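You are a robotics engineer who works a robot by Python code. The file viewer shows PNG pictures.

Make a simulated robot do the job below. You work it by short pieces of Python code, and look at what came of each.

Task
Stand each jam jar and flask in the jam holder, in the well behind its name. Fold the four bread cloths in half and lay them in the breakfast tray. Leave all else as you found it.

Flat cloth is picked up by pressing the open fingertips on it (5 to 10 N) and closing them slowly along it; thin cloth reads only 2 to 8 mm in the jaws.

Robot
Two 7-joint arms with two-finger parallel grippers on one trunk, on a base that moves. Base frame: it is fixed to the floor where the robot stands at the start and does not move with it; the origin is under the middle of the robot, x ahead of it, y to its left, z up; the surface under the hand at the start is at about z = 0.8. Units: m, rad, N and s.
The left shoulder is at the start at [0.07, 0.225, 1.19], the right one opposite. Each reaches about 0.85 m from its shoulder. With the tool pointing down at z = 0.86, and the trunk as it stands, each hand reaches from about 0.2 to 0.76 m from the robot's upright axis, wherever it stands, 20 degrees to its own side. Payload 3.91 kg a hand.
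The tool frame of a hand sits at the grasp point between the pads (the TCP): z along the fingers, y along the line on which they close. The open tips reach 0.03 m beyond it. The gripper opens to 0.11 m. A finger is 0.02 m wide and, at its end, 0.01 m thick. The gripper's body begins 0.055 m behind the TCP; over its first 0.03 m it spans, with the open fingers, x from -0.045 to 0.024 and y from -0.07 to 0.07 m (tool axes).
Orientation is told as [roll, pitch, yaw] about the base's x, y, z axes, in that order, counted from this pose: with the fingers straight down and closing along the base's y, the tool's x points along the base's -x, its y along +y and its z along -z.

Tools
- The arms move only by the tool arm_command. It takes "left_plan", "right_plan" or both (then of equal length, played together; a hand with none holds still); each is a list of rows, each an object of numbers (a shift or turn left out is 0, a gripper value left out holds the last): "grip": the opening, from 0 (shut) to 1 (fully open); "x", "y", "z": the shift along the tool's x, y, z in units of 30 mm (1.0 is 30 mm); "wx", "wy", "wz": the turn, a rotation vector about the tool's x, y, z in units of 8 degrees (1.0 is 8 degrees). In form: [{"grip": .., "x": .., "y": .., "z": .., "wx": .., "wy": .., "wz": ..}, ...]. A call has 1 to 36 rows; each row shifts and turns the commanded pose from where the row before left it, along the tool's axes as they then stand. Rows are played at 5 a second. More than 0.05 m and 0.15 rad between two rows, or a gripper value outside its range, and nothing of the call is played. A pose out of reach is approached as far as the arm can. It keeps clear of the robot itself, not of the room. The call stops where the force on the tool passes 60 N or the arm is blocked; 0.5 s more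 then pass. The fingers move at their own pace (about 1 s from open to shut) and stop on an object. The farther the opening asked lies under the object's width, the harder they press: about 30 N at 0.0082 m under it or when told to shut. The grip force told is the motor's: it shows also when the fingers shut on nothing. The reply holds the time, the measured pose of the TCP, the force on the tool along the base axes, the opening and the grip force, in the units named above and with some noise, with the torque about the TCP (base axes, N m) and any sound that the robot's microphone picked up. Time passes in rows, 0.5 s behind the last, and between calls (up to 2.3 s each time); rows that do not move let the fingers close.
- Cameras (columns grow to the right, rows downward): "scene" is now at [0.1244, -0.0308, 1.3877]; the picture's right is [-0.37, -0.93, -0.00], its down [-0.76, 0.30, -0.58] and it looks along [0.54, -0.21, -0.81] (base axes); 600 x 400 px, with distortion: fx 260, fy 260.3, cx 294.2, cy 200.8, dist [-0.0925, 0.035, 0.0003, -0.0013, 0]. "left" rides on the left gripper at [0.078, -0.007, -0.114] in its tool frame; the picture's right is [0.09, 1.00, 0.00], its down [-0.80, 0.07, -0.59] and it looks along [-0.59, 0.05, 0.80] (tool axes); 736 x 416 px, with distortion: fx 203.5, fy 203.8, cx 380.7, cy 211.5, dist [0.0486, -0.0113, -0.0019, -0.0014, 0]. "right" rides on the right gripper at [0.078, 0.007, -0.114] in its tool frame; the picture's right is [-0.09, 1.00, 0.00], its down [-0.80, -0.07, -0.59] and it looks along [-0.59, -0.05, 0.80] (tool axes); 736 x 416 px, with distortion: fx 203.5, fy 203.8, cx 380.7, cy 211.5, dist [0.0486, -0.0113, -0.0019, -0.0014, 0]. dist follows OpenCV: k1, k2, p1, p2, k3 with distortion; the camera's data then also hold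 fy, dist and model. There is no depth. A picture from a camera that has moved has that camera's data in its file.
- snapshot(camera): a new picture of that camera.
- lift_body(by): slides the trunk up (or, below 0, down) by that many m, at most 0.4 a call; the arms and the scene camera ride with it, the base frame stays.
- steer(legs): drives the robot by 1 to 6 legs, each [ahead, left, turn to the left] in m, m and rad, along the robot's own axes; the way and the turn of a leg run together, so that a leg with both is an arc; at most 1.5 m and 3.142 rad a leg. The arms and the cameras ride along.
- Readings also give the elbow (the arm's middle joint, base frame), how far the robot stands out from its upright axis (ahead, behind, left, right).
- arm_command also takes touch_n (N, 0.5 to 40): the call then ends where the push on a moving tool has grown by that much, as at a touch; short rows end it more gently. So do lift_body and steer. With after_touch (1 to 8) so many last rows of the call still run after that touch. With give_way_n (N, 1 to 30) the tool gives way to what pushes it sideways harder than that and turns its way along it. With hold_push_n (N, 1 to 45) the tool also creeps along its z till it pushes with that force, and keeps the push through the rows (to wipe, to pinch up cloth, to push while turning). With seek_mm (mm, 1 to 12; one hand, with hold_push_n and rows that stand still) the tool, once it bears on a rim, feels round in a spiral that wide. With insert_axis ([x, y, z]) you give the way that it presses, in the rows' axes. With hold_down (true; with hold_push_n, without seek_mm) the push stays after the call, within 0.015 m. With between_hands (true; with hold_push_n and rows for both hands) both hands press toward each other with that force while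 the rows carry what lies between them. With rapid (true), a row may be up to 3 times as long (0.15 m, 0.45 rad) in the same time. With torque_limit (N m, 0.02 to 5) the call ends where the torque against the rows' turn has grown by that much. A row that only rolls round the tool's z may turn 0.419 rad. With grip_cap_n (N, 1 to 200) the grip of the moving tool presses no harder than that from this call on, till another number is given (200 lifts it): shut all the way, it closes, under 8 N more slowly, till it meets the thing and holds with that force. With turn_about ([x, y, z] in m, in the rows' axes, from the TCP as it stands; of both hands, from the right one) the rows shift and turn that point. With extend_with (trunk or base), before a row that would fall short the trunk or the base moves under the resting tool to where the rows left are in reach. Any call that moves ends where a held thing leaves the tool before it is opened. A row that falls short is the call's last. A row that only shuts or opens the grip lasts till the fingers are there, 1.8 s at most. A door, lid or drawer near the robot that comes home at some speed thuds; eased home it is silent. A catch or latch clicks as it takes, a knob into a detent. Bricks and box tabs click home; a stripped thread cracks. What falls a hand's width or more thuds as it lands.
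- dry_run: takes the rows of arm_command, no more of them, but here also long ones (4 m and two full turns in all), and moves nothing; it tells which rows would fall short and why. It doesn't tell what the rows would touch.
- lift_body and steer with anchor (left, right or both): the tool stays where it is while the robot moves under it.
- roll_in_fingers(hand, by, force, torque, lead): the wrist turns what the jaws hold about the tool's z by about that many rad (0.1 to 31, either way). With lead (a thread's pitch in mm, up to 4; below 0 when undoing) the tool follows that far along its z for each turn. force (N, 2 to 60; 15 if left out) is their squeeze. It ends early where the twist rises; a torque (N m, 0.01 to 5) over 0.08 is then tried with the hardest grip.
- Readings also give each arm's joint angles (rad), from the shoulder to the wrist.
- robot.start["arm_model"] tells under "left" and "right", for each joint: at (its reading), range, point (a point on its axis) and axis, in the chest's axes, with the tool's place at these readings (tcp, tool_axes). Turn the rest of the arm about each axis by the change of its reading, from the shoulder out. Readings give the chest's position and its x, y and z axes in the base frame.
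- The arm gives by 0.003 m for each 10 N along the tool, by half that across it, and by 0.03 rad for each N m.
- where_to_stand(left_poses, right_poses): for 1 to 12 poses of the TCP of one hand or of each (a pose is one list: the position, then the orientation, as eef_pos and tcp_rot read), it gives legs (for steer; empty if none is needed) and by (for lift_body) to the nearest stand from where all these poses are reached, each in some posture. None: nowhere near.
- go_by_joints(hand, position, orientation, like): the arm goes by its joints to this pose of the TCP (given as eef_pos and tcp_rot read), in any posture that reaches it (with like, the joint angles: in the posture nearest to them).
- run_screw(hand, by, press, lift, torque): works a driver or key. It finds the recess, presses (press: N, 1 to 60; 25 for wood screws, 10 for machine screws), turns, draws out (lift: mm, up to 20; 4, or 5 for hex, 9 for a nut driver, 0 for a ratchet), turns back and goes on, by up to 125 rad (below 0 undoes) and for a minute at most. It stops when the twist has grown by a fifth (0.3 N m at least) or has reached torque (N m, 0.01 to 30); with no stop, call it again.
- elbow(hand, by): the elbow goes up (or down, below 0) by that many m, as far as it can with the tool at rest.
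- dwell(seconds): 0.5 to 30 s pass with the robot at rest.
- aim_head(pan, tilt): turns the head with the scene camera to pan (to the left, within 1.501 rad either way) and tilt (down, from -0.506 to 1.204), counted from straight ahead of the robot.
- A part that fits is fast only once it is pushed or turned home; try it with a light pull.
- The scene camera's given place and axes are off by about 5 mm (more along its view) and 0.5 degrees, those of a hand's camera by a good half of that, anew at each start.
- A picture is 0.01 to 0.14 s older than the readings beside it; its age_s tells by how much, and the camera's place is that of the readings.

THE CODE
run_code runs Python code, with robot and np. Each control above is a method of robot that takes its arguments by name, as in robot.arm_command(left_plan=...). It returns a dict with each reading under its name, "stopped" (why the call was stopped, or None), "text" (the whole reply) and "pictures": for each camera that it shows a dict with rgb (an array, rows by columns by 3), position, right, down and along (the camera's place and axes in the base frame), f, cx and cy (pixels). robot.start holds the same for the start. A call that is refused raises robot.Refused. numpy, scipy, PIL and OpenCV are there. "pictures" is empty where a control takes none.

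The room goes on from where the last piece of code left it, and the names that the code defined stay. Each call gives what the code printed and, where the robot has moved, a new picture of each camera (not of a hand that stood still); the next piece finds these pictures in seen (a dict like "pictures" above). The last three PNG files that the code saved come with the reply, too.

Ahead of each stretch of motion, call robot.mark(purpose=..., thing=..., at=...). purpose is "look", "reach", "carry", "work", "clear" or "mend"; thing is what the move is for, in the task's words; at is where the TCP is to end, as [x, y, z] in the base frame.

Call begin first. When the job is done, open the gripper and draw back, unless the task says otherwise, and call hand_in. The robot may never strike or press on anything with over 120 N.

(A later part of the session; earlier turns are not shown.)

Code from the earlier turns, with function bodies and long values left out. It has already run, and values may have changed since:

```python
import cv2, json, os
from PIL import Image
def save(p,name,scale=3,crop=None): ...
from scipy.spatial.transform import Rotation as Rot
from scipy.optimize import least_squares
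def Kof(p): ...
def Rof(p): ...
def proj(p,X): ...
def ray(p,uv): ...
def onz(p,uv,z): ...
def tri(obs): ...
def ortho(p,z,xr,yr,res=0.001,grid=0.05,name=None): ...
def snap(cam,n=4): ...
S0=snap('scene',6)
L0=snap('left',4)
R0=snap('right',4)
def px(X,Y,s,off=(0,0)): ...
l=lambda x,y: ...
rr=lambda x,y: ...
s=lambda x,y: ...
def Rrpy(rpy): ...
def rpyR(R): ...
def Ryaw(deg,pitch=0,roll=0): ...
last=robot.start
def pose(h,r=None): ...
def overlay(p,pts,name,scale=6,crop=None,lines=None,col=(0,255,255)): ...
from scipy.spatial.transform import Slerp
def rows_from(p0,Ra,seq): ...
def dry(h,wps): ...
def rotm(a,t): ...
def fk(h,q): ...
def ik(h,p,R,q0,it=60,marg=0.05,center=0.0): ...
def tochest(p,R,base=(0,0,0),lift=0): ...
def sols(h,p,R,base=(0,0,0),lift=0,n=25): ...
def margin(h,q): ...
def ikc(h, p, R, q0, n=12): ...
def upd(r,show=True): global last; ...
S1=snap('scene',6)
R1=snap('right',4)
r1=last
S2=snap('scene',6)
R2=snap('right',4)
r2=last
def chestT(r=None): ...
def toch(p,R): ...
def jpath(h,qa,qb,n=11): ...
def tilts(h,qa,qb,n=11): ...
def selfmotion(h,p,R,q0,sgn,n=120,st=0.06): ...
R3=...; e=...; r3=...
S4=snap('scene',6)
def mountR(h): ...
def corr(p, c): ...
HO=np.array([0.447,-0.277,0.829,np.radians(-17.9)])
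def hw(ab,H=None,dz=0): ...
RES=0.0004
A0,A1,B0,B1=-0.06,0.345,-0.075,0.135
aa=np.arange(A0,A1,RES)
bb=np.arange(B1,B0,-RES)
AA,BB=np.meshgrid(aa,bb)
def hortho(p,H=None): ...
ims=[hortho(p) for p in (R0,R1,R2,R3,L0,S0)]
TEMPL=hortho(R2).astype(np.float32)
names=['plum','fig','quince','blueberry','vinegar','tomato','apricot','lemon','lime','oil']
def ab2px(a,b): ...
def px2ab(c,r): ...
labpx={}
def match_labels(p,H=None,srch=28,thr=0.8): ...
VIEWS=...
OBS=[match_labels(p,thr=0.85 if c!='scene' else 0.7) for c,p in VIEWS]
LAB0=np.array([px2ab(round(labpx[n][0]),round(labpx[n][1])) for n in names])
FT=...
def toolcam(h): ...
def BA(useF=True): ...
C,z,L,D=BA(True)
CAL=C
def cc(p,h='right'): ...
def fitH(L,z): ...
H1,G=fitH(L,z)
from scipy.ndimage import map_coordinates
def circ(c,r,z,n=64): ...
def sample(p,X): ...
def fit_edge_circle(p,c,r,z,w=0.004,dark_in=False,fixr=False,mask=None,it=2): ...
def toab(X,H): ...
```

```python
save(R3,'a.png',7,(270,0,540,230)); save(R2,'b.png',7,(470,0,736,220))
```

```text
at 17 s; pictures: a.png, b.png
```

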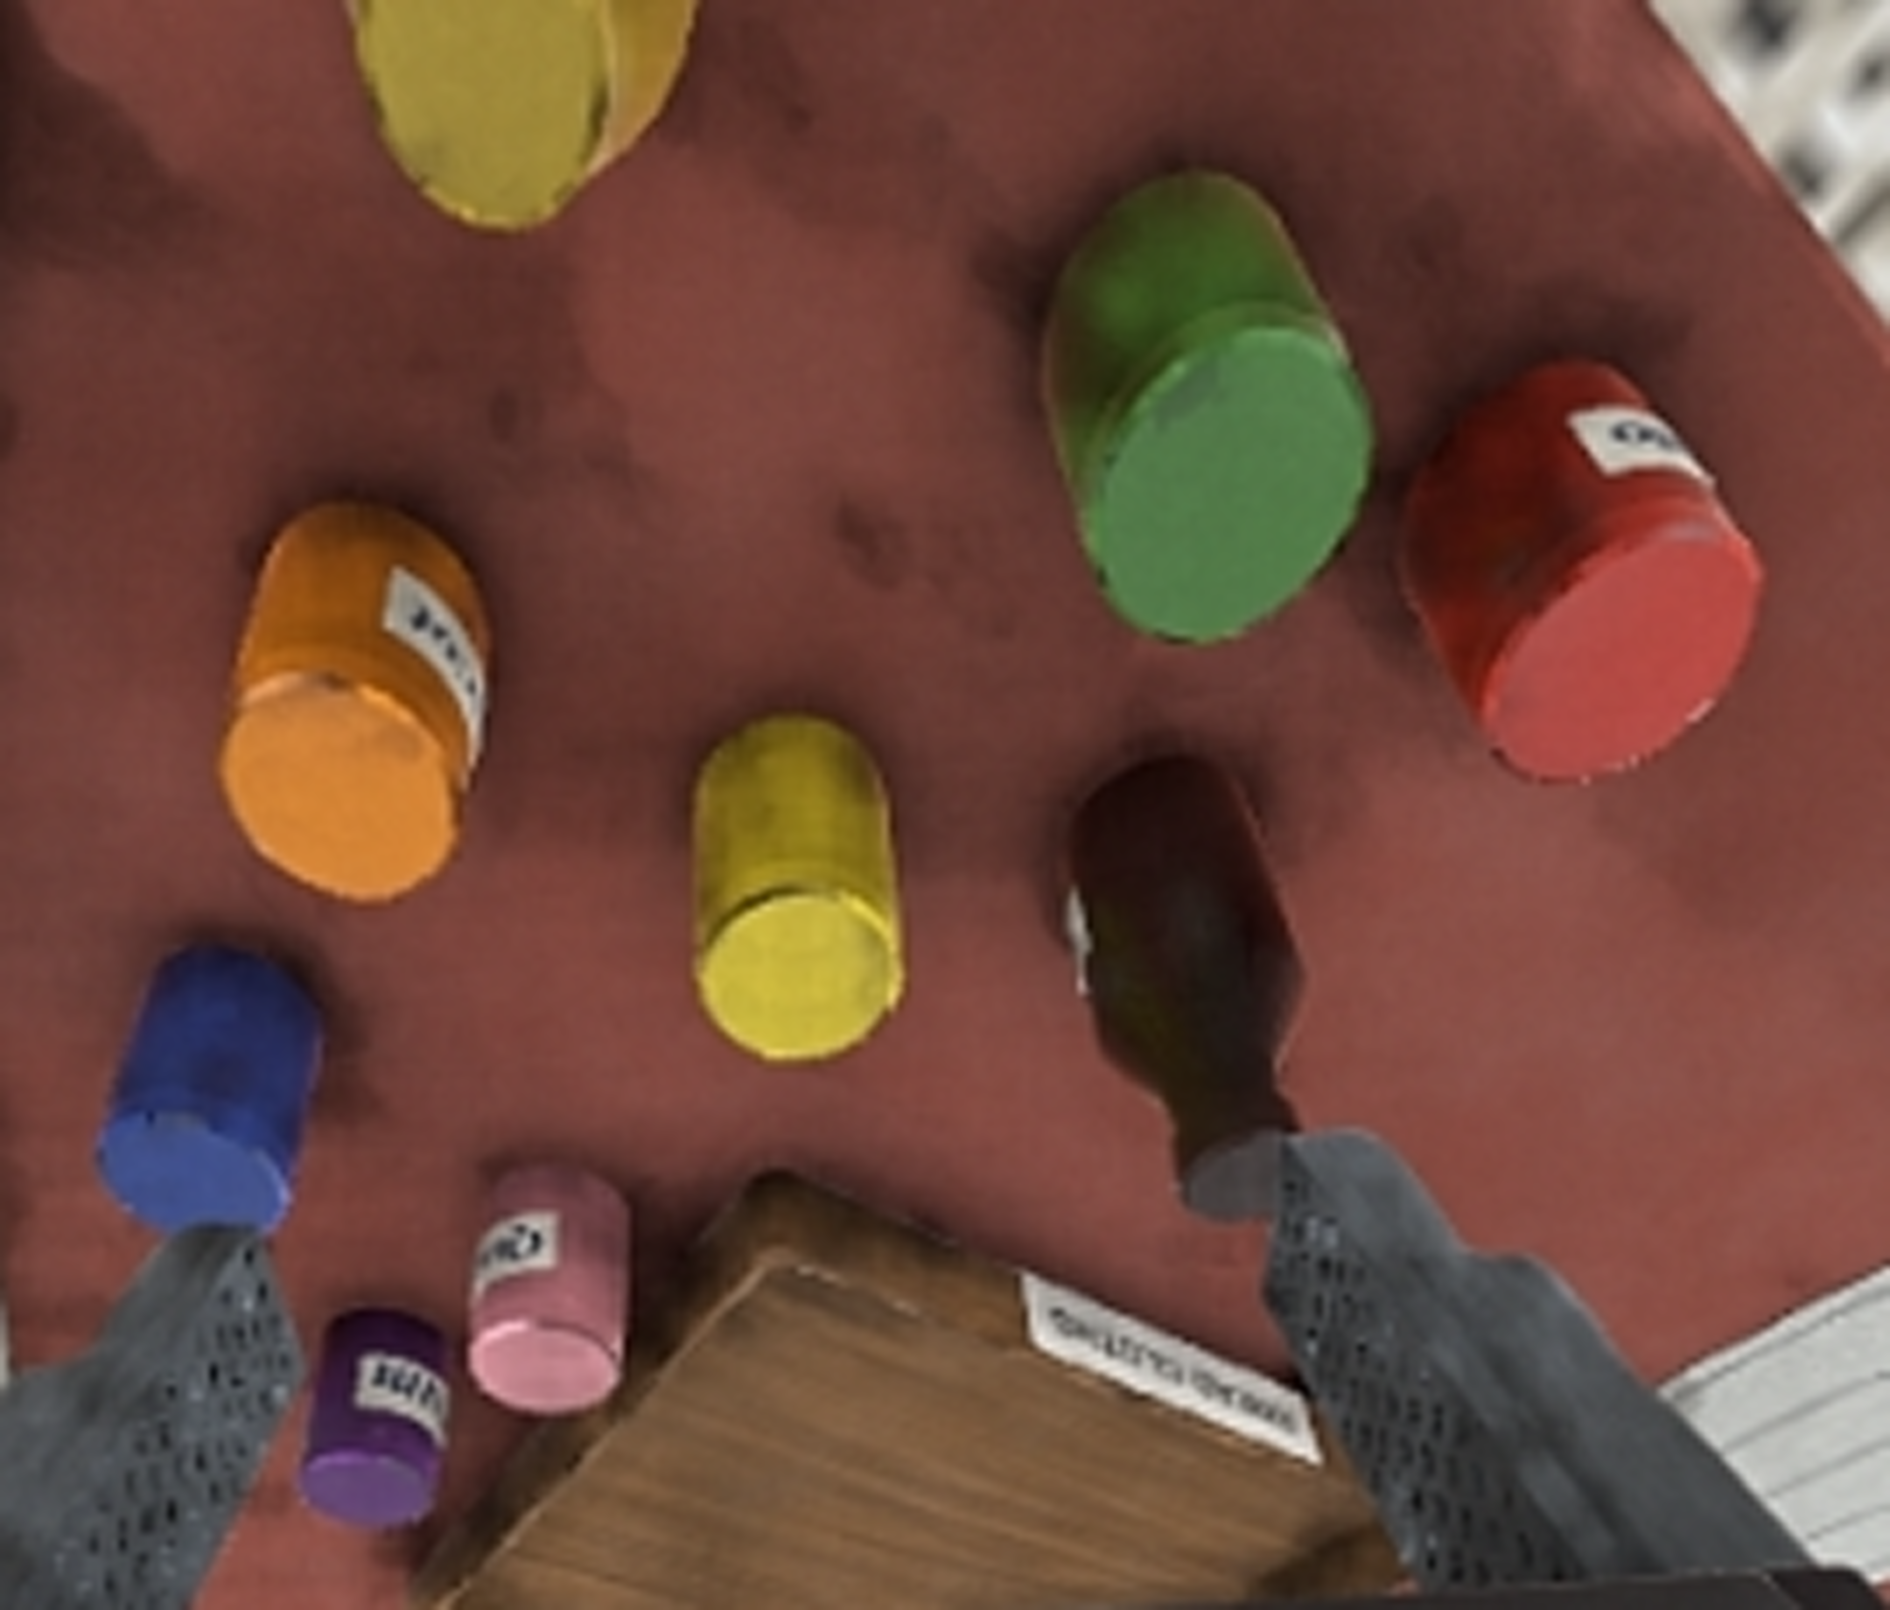

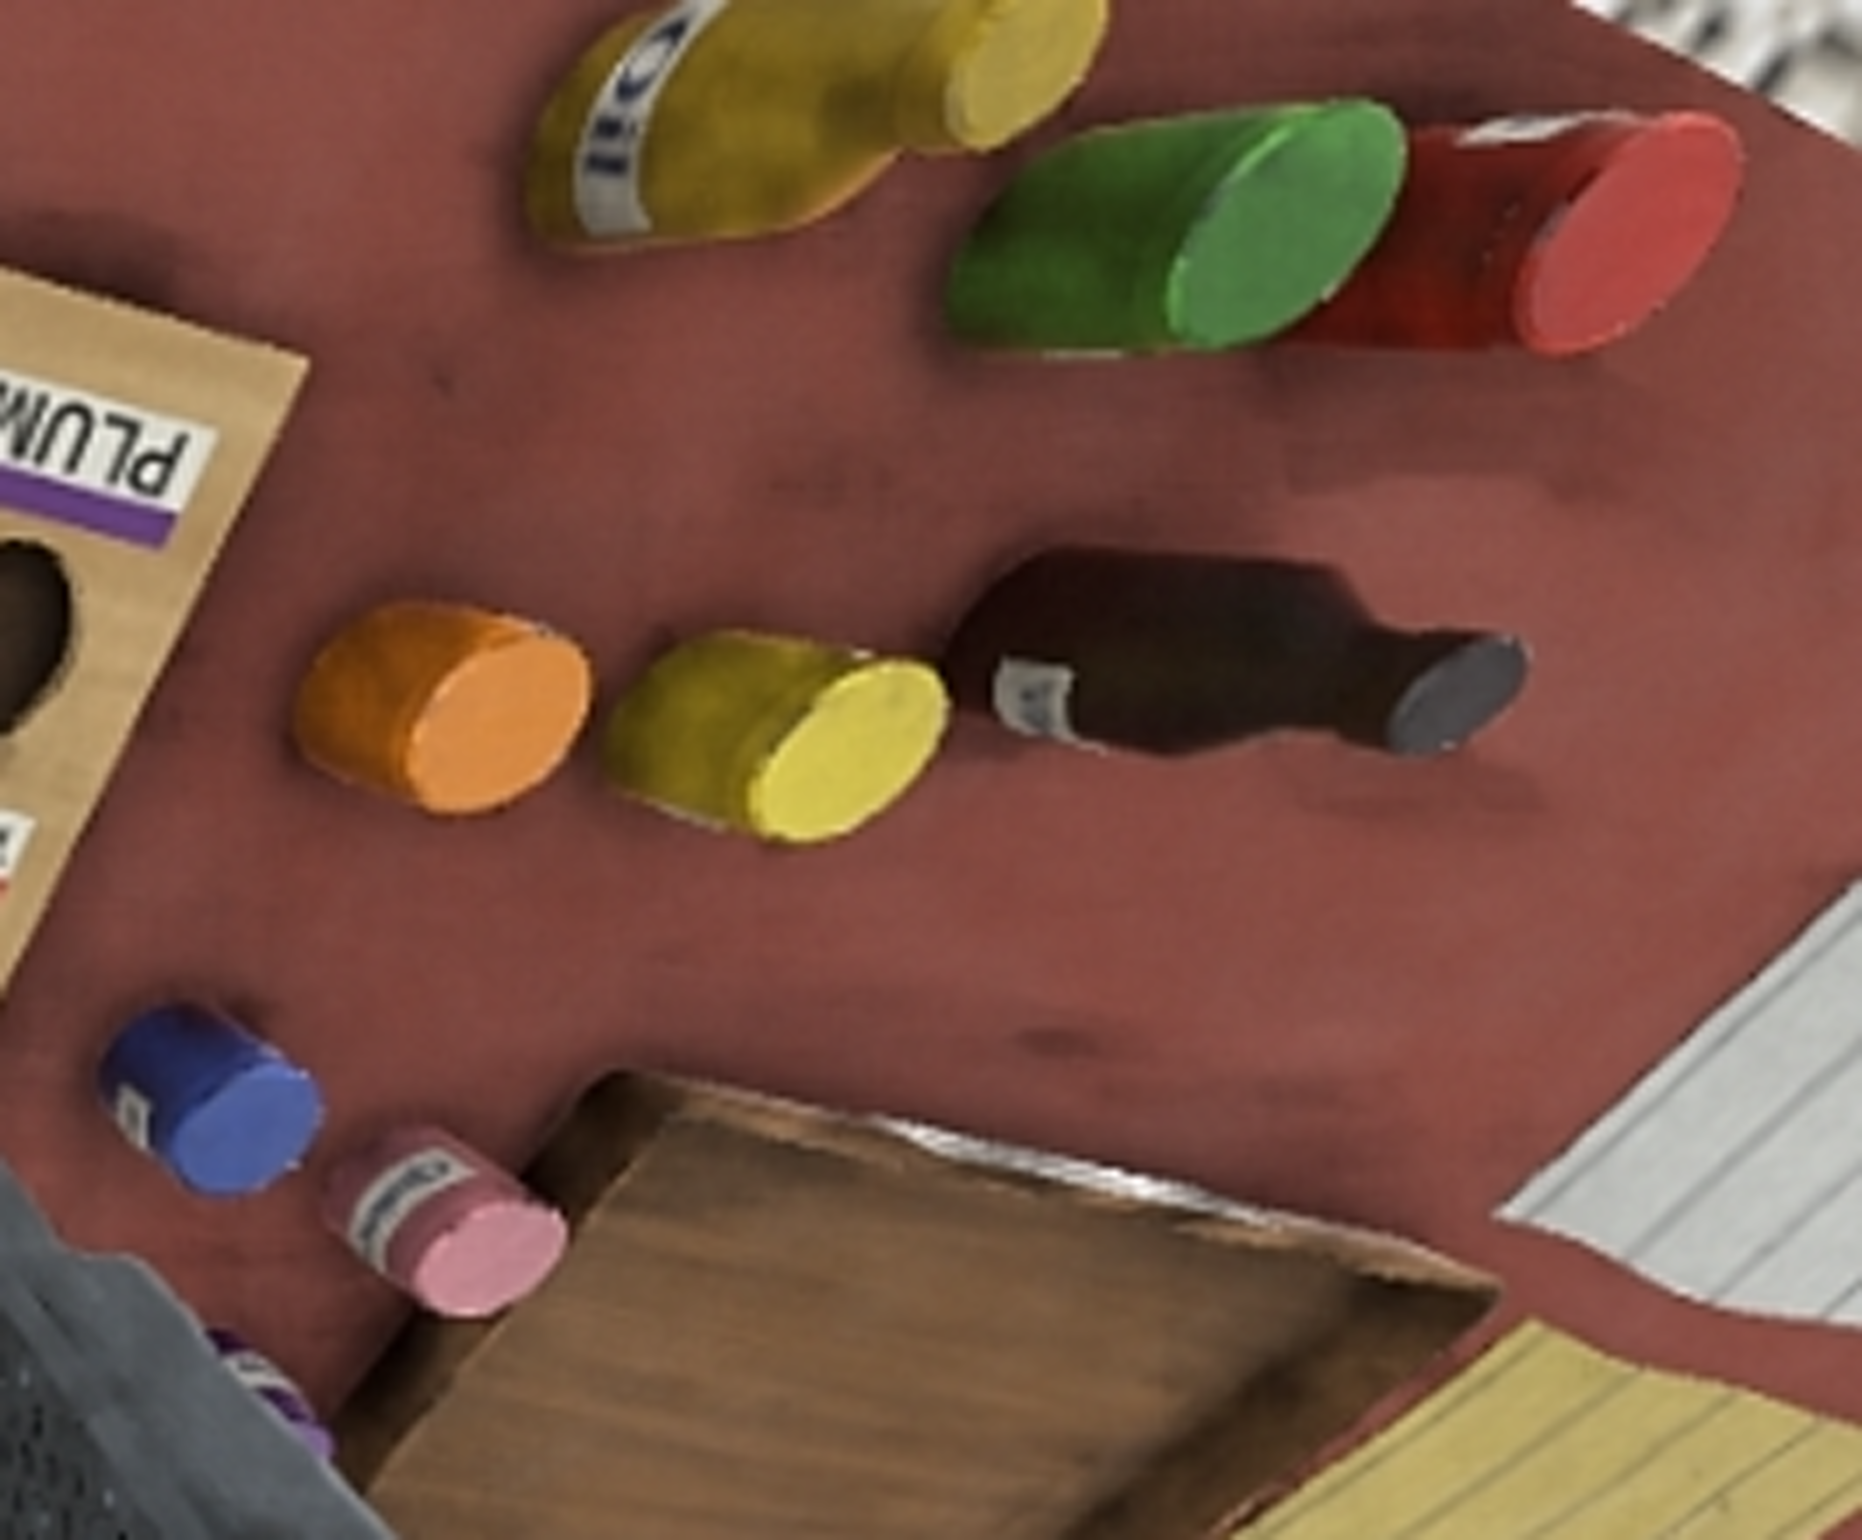

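```python
HO=H1.copy(); HO[:2]=hw([0,-0.0014],H1)[0,:2]
WELL={n:hw(G[i],HO)[0] for i,n in enumerate(names)}
print({n:np.round(v,4).tolist() for n,v in WELL.items()})
a3=lambda x,y:(cc(R3),px(x,y,7,(270,0))); a2=lambda x,y:(cc(R2),px(x,y,7,(470,0)))
al=lambda x,y:(cc(L0,'left'),px(x,y,2.5)); a0=lambda x,y:(cc(R0),px(x,y,2.5)); a1=lambda x,y:(cc(R1),(x,y))
lid={'lime':[a3(1230,483),a2(1292,225),al(960,122)],'tomato':[a3(1622,660),a2(1637,233),al(1133,160)],'lemon':[a3(800,975),a2(850,750),al(868,349),a0(1805,525)],
'apricot':[a3(338,795),a2(500,722),al(688,297),a0(1650,508)],'blueberry':[a3(193,1173),a2(250,1130),a0(1465,656)],'quince':[a3(543,1367),a2(490,1257),al(823,548),a0(1572,697)],
'vinegar':[a2(1460,695),al(1036,374)],'oil':[a3(485,40),a2(1030,55),a1(617,78)]}
JP={}
for n,o in lid.items():
    X,_=tri(o); r0=0.012 if n in('oil','vinegar') else 0.019
    for it in range(2):
        o2=[];rs=[]
        for p,uv in o:
            c0=onz(p,uv,X[2])[0]
            try:
                c_,r_,ok=fit_edge_circle(p,c0,r0,X[2],w=0.0025)
                if ok>0.55: o2.append((p,proj(p,np.r_[c_,X[2]])[0])); rs.append((round(r_*1000,1),round(ok,2)))
            except Exception as ex: pass
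        if len(o2)>=2: X,e=tri(o2)
    JP[n]=X; print(n,np.round(X,4).tolist(),rs,e)
zt=np.median([JP[n][2] for n in ('lime','tomato','lemon','apricot','blueberry','quince')]); print(zt)
JP['plum']=onz(*a3(367,1490),zt)[0]; JP['fig']=onz(cc(R1),(417,22),zt)[0]; print(JP['plum'],JP['fig'])
for P,nm,cr in ((R3,'a.png',(270,0,540,230)),(R1,'b.png',(380,0,736,230))):
    overlay(cc(P),None,nm,5,cr,[circ(X,r_,z_) for n,X in JP.items() for r_,z_ in (((0.0125,X[2]),(0.02,0.8)) if n in('oil','vinegar') else ((0.019,X[2]),(0.02,0.8)))])
```

```text
{'plum': [0.4465, -0.2791, 0.8318], 'fig': [0.4253, -0.3458, 0.8318], 'quince': [0.4041, -0.4125, 0.8318], 'blueberry': [0.3828, -0.4792, 0.8318], 'vinegar': [0.3616, -0.5459, 0.8318], 'tomato': [0.528, -0.305, 0.8318], 'apricot': [0.5068, -0.3717, 0.8318], 'lemon': [0.4855, -0.4384, 0.8318], 'lime': [0.4643, -0.5051, 0.8318], 'oil': [0.4431, -0.5718, 0.8318]}
lime [0.394, -0.0316, 0.8569] [(np.float64(20.1), np.float64(0.76)), (np.float64(20.4), np.float64(0.81)), (np.float64(20.2), np.float64(0.83))] [array([-0.2, -0.1]), array([0. , 0.2]), array([ 0.2, -0.3])]
tomato [0.4002, 0.0434, 0.8593] [(np.float64(19.3), np.float64(0.58)), (np.float64(19.4), np.float64(0.81))] [array([-0.1,  0.1]), array([ 0. , -0.1])]
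lemon [0.4902, -0.0711, 0.8569] [(np.float64(19.1), np.float64(0.75)), (np.float64(20.0), np.float64(0.68)), (np.float64(20.5), np.float64(0.92)), (np.float64(20.7), np.float64(0.96))] [array([ 0. , -0.7]), array([-0.2,  0.2]), array([-0.1,  0.6]), array([ 0.9, -0.1])]
apricot [0.4738, -0.1595, 0.8565] [(np.float64(19.3), np.float64(0.69)), (np.float64(20.1), np.float64(0.67)), (np.float64(20.2), np.float64(0.82)), (np.float64(20.6), np.float64(0.79))] [array([-0.3, -0.8]), array([0.3, 0.1]), array([0. , 0.7]), array([ 0. , -0.2])]
blueberry [0.5774, -0.1909, 0.8569] [(np.float64(20.1), np.float64(0.65)), (np.float64(19.8), np.float64(0.58)), (np.float64(19.1), np.float64(0.58))] [array([-0.3,  0.4]), array([-0.1,  0.4]), array([ 0.4, -1. ])]
quince [0.6285, -0.1047, 0.8563] [(np.float64(20.4), np.float64(0.67)), (np.float64(20.4), np.float64(0.79)), (np.float64(20.5), np.float64(0.85)), (np.float64(20.3), np.float64(0.74))] [array([ 0.1, -0.1]), array([-0.1, -0. ]), array([-0.3,  0.6]), array([ 0.2, -0.5])]
vinegar [0.4783, 0.0105, 0.9051] [(np.float64(11.8), np.float64(0.64)), (np.float64(11.9), np.float64(0.76))] [array([ 0.1, -0.2]), array([-0. ,  0.3])]
oil [0.3635, -0.1401, 0.9039] [(np.float64(11.9), np.float64(0.79)), (np.float64(12.1), np.float64(0.91)), (np.float64(12.1), np.float64(0.92))] [array([-0.1, -0.9]), array([-0.2,  0.4]), array([0.1, 0. ])]
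0.8568895118533316
[ 0.701 -0.15   0.857] [ 0.267 -0.423  0.857]
at 17 s; pictures: a.png, b.png
```

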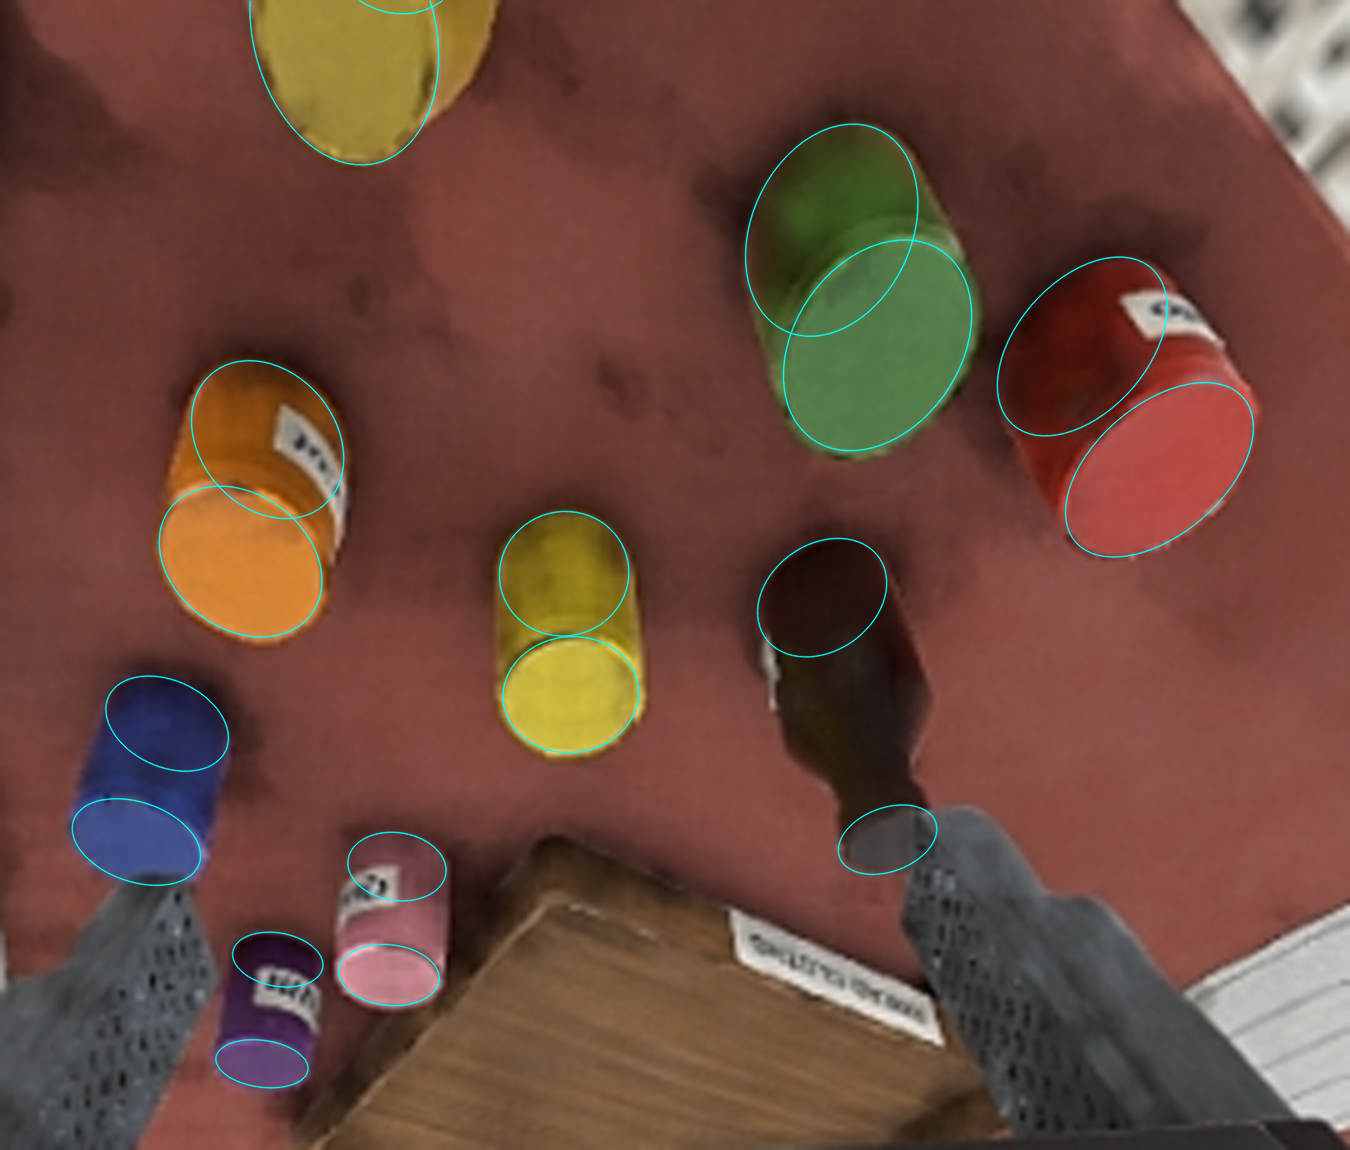

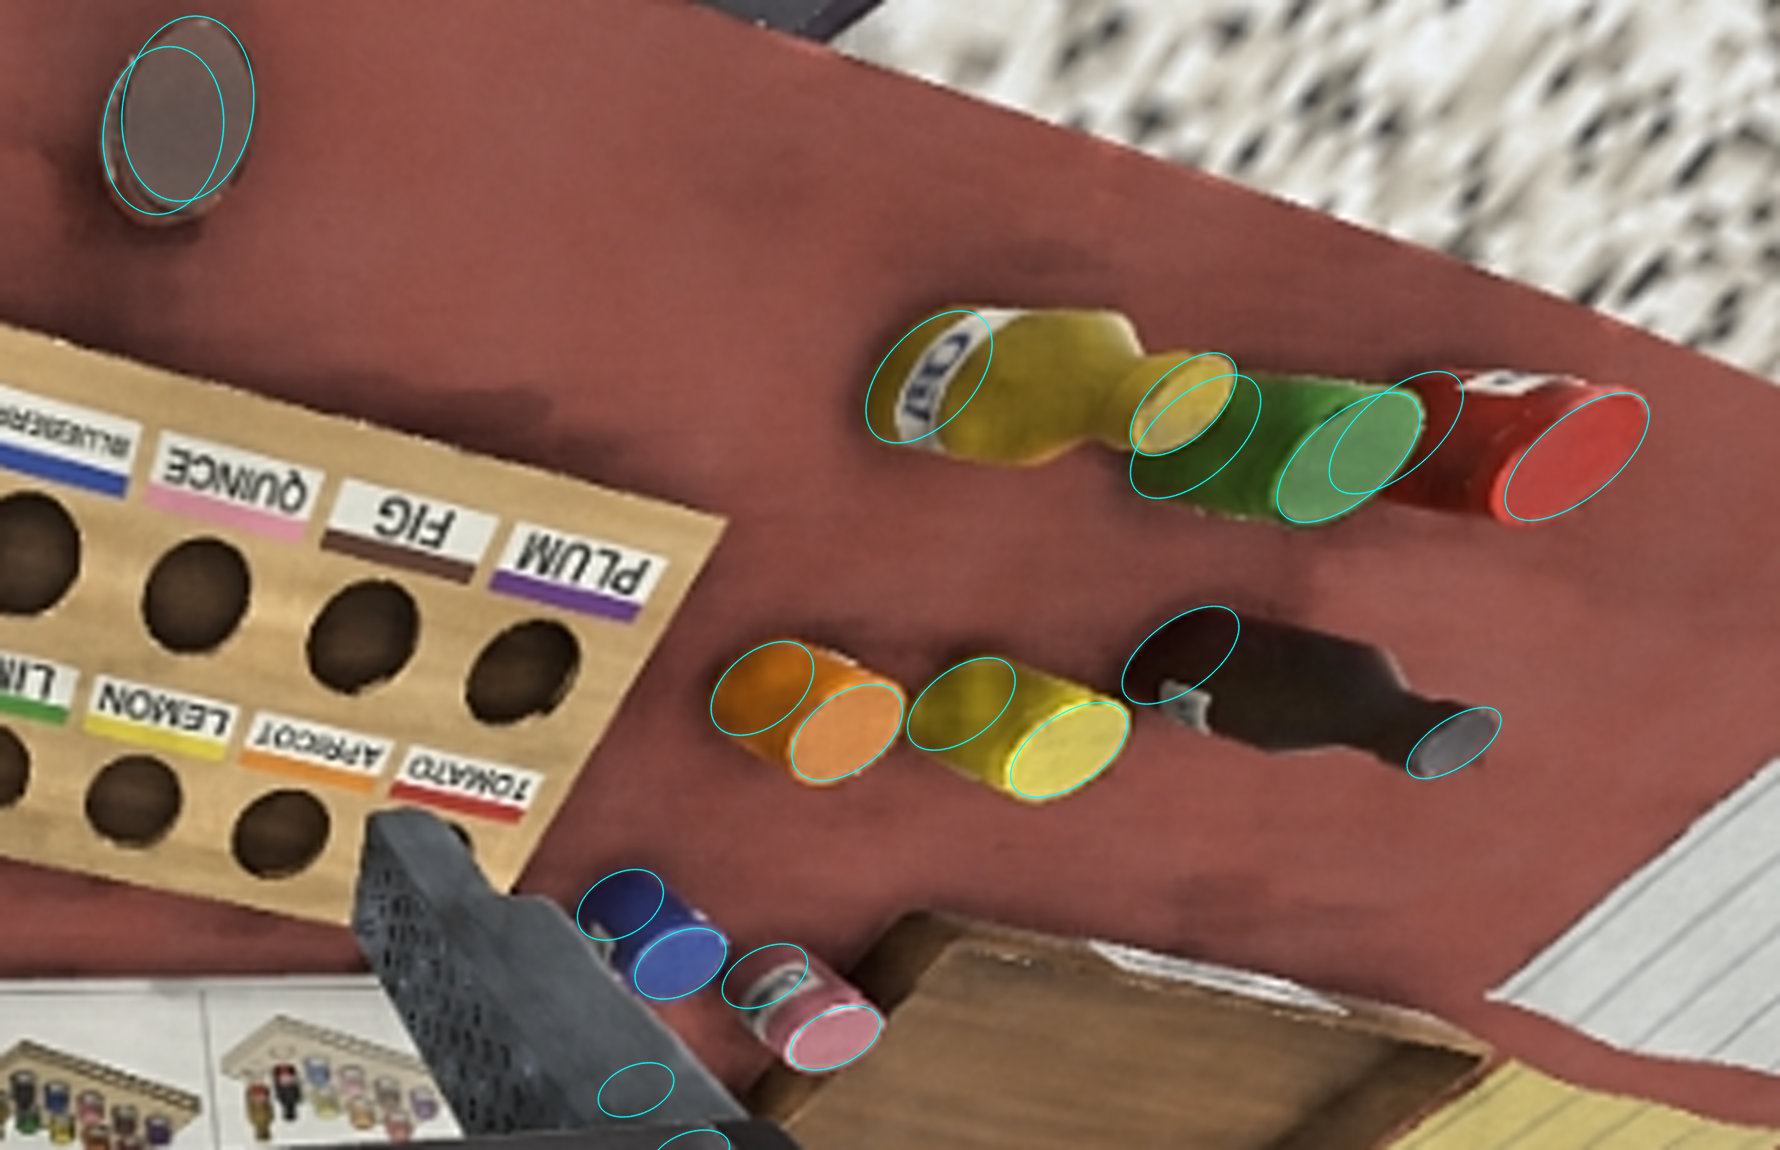

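```python
for n in JP:
    if n not in('oil','vinegar'): JP[n][2]=0.857
JP['tomato'][:2]=(0.4003,0.0440)
def dense(p0,Ra,wps):
    # wps: (pos,R,grip,blend); returns dense samples
    P=[np.array(p0,float)]+[np.array(w[0],float) for w in wps]; Rs=[Ra]
    for w in wps: Rs.append(w[1] if w[1] is not None else Rs[-1])
    n=len(wps); sl=[Slerp([0,1],Rot.from_matrix([Rs[i],Rs[i+1]])) for i in range(n)]
    Ls=[max(np.linalg.norm(P[i+1]-P[i]),1e-6) for i in range(n)]
    b=[0]+[min(wps[i][3] if len(wps[i])>3 else 0,0.5*Ls[i] if i>0 else 0.9*Ls[i],0.5*Ls[i+1] if i+1<n-1 else 0.9*Ls[i+1]) for i in range(n-1)]+[0]
    out=[]
    for i in range(n):
        t0=b[i]/Ls[i];t1=1-b[i+1]/Ls[i]
        for t in np.linspace(t0,t1,40): out.append((P[i]+(P[i+1]-P[i])*t,i+t))
        if b[i+1]>0:
            a_=P[i]+(P[i+1]-P[i])*t1; t2=b[i+1]/Ls[i+1]; c_=P[i+1]+(P[i+2]-P[i+1])*t2
            for u in np.linspace(0,1,30): out.append(((1-u)**2*a_+2*u*(1-u)*P[i+1]+u*u*c_,(1-u)**2*(i+t1)+2*u*(1-u)*(i+1)+u*u*(i+1+t2)))
    X=np.array([o[0] for o in out]);S=np.array([o[1] for o in out])
    def Rat(s_):
        i=min(int(s_),n-1); return sl[i](np.clip(s_-i,0,1)).as_matrix()
    ang=np.r_[0,np.cumsum([Rot.from_matrix(Rs[i].T@Rs[i+1]).magnitude() for i in range(n)])]
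    return X,S,Rat,np.interp(S,np.arange(n+1),ang)
def plan(h,wps,v=0.04,w=0.125,ramp=2.5,n=None,start=None):
    p0,Ra=start or pose(h); X,S,Rat,Aa=dense(p0,Ra,wps)
    T=np.r_[0,np.cumsum(np.maximum(np.linalg.norm(np.diff(X,axis=0),axis=1)/v,np.diff(Aa)/w)+1e-9)]
    N=n or max(1,int(np.ceil(T[-1]+min(ramp,np.sqrt(T[-1]*ramp))-0.2)))
    tt=np.linspace(0,N,40*N+1); rp=min(ramp,N/2); vel=np.minimum(1,np.minimum(tt,N-tt)/rp+0.05); cs=np.r_[0,np.cumsum((vel[1:]+vel[:-1])/2)]; cs=cs/cs[-1]*T[-1]
    seq=[];sp=0
    for k in range(1,N+1):
        t=cs[40*k]; s_=np.interp(t,T,S); x=np.array([np.interp(t,T,X[:,j]) for j in range(3)])
        g=wps[min(int(sp+1e-6),len(wps)-1)][2]; sp=s_
        seq.append((x,Rat(s_),g))
    return rows_from(p0,Ra,seq),seq
def chk(**k):
    t=robot.dry_run(**k)['text']; return t
def go(h,wps,v=0.04,w=0.125,pre=None,post=None,force=False,**kw):
    rows,seq=plan(h,wps,v,w); rows=(pre or [])+rows+(post or [])
    t=chk(**{h+'_plan':rows})
    if 'every row is in reach' not in t and not force: print('NOT MOVED:',t); return None
    r=upd(robot.arm_command(**{h+'_plan':rows},**kw),False); brief(h,seq[-1][0]); return r
def brief(h,tgt=None):
    r=last; print('t',r['time'],'stop',r['stopped'],h,np.round(r[h+'_eef_pos'],4).tolist(),np.round(np.degrees(r[h+'_tcp_rot']),1),'err',None if tgt is None else np.round((np.array(r[h+'_eef_pos'])-tgt)*1000,1),'F',r[h+'_wrist_force'],'w',r[h+'_width'],'g',r[h+'_grasp_force'],'q',r[h+'_joint angles'],'chest z',r['chest position'][2])
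    for ln in r['text'].split('\n'):
        if any(k in ln.lower() for k in('sound','heard','thud','click','short')): print('  !!',ln)
Y=72
j=JP['lime']
robot.mark(purpose='reach',thing='lime jam jar',at=[float(j[0]),float(j[1]),0.865])
go('right',[((j[0],j[1],0.955),Ryaw(Y-4),0.56,0.03),((j[0],j[1],0.91),Ryaw(Y),0.56)])
R4=snap('right',4); r4=last
overlay(cc(R4),None,'a.png',6,(230,60,530,260),[circ(j,0.0202,0.857),circ(j,0.021,0.80)])
```

```text
t 19.9 stop None right [0.3937, -0.0312, 0.9109] [ 0.1  0.  71.9] err [-0.3  0.4  0.9] F [0.5, 1.3, -0.4] w 0.0615 g 0.1 q [-0.26, 0.19, -0.583, 1.955, 0.187, -1.634, -0.831] chest z 1.3899
at 20 s; pictures: scene, right, a.png
```

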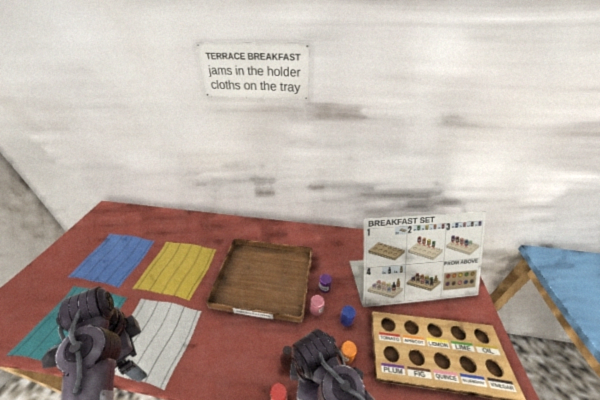

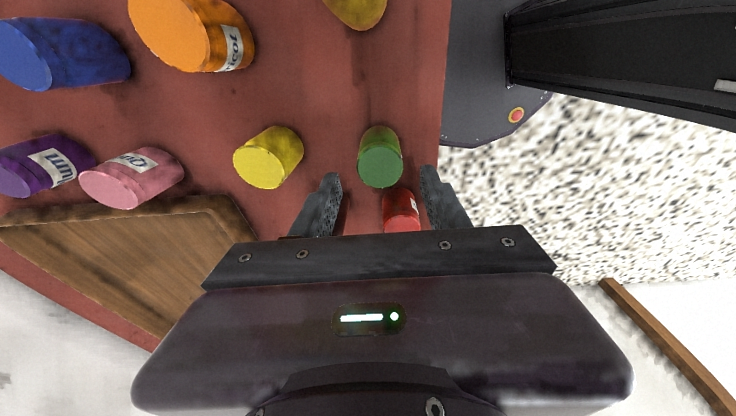

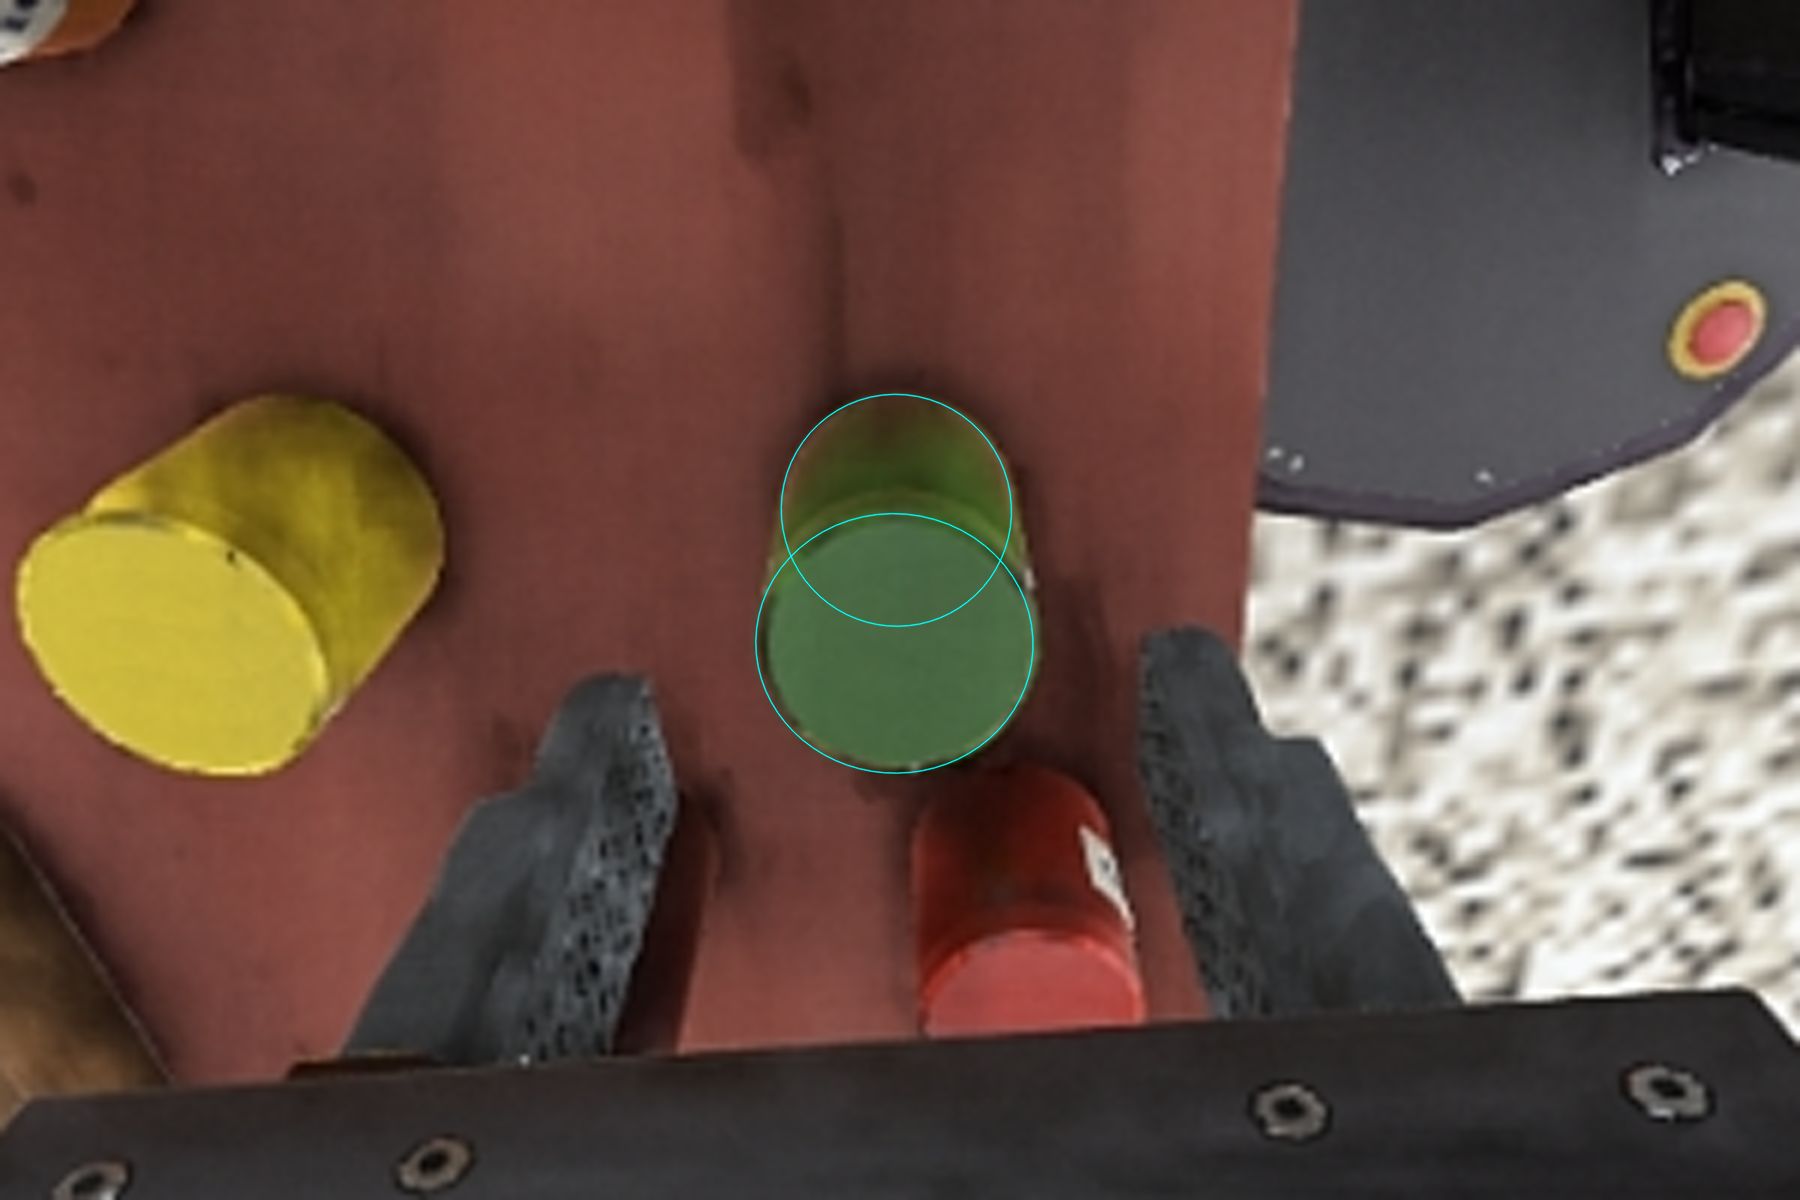

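```python
def lidfit(p,n,r=0.0202,z=0.857,w=0.003):
    c_,r_,ok=fit_edge_circle(cc(p),JP[n],r,z,w=w); return c_,r_,ok
for n in ('lime','lemon','apricot','blueberry','quince','plum'):
    c_,r_,ok=lidfit(R4,n); print(n,np.round((c_-JP[n][:2])*1000,1),round(r_*1000,1),round(ok,2))
c_,_,_=lidfit(R4,'lime'); JP['lime'][:2]=c_; j=JP['lime']
ZG=0.865
close=[dict(grip=0.31)]
go('right',[((j[0],j[1],ZG),Ryaw(Y),0.56)],v=0.025,post=close)
R5=snap('right',4); r5=last
p,R=pose('right')
overlay(cc(R5),None,'a.png',6,(280,100,480,260),[circ(p,0.0202,0.857),circ(p,0.021,0.80)])
```

```text
lime [-1.3  0.4] 19.7 0.85
lemon [-1.1 -0.4] 20.3 0.83
apricot [-1.4  0.2] 20.3 0.81
blueberry [-0.8 -0.2] 20.5 0.98
quince [-0.9  0.1] 20.6 0.89
plum [ 0.2 -1.2] 20.9 0.97
t 22.5 stop None right [0.393, -0.0315, 0.8654] [-0.2  0.2 72.4] err [ 0.3 -0.3  0.4] F [-0.2, -1.4, 2.0] w 0.0401 g 18.0 q [-0.267, 0.171, -0.572, 1.824, 0.173, -1.506, -0.841] chest z 1.39
at 23 s; pictures: scene, right, a.png
```

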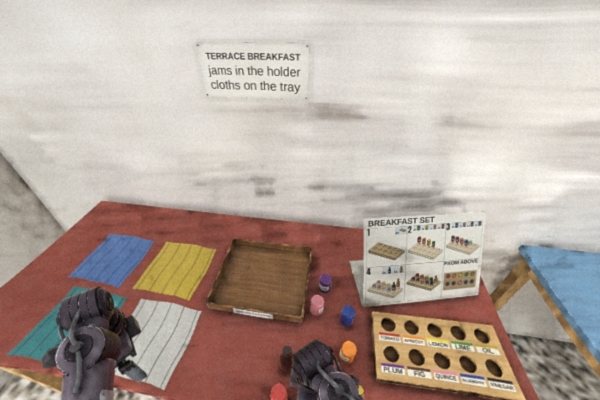

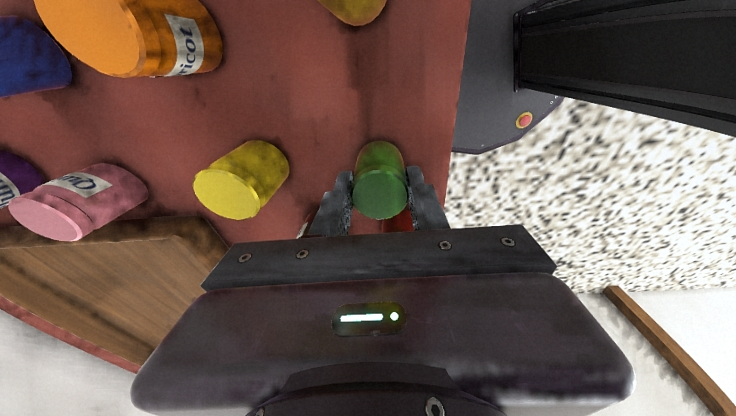

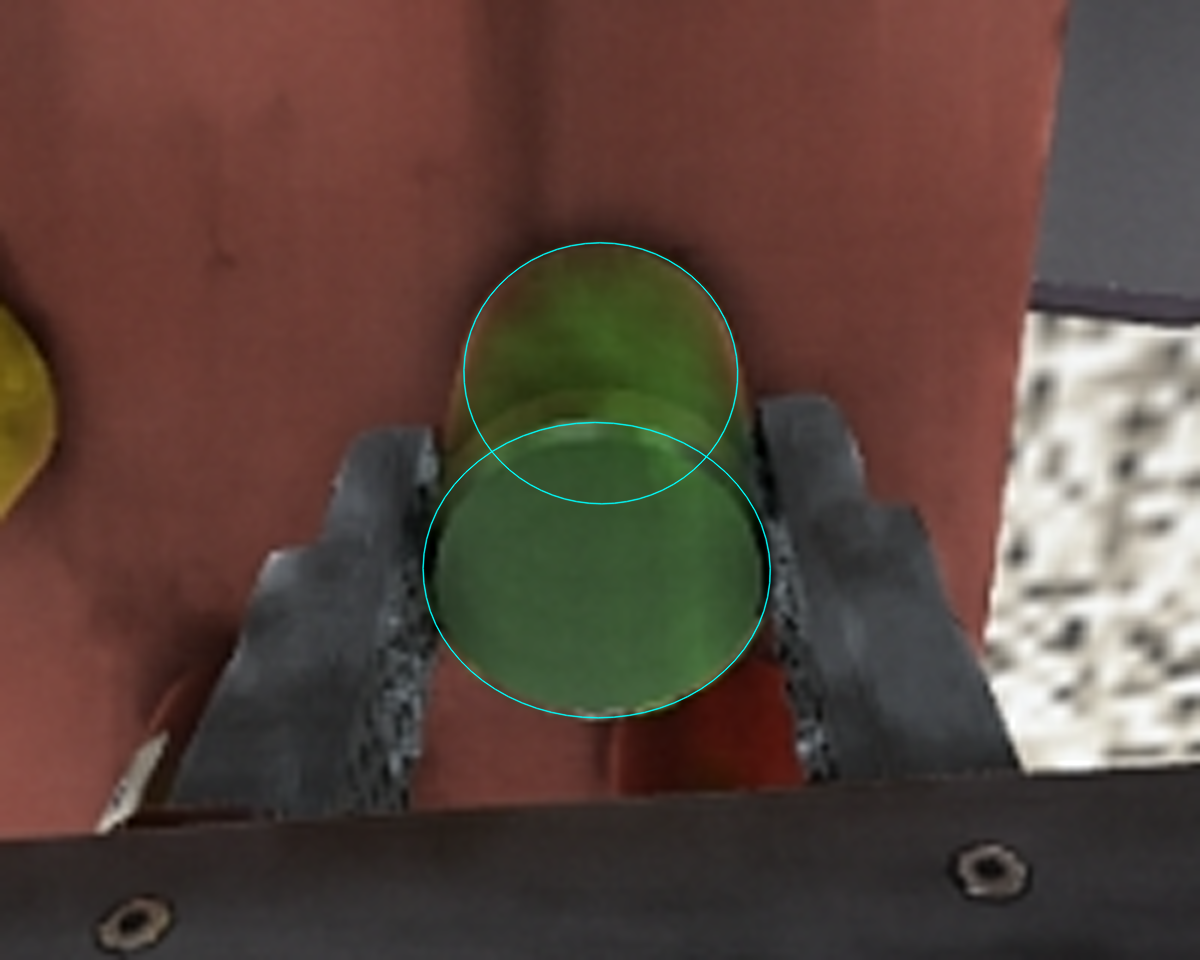

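```python
wl=WELL['lime']; p,R=pose('right')
robot.mark(purpose='carry',thing='lime jam jar',at=[float(wl[0]),float(wl[1]),0.872])
go('right',[((p[0],p[1],0.945),Ryaw(Y),None,0.035),((0.435,-0.14,0.95),Ryaw(Y),None,0.05),((wl[0],wl[1],0.94),Ryaw(Y),None,0.03),((wl[0],wl[1],0.905),Ryaw(Y),None)])
R6=snap('right',4); r6=last
p,R=pose('right')
def showwell(P,n,name='a.png',jr=0.0202,top=0.008,bot=0.065):
    p,R=pose('right'); q=cc(P)
    overlay(q,None,name,5,(200,20,560,260),[circ(p,jr,p[2]-top),circ(p,0.021,p[2]-bot)]+[circ(w_,0.0222,w_[2]) for w_ in WELL.values()])
showwell(R6,'lime')
def holder_shift(P):
    q=cc(P); o=match_labels(q,HO,thr=0.85); d=[]
    for n,(uv,sc) in o.items(): d.append(onz(q,uv,HO[2])[0,:2]-L[names.index(n)])
    return {n:np.round(x*1000,1).tolist() for n,x in zip(o,d)}
print(holder_shift(R6))
```

```text
t 26.9 stop None right [0.4633, -0.5059, 0.9025] [ 0.1 -0.2 71.9] err [-1.  -0.8 -2.5] F [-0.7, -0.1, -2.4] w 0.0401 g 18.0 q [0.166, 0.168, 0.806, 1.365, -0.052, -1.602, -2.025] chest z 1.39
{'blueberry': [-0.8, 0.5]}
at 27 s; pictures: scene, right, a.png
```

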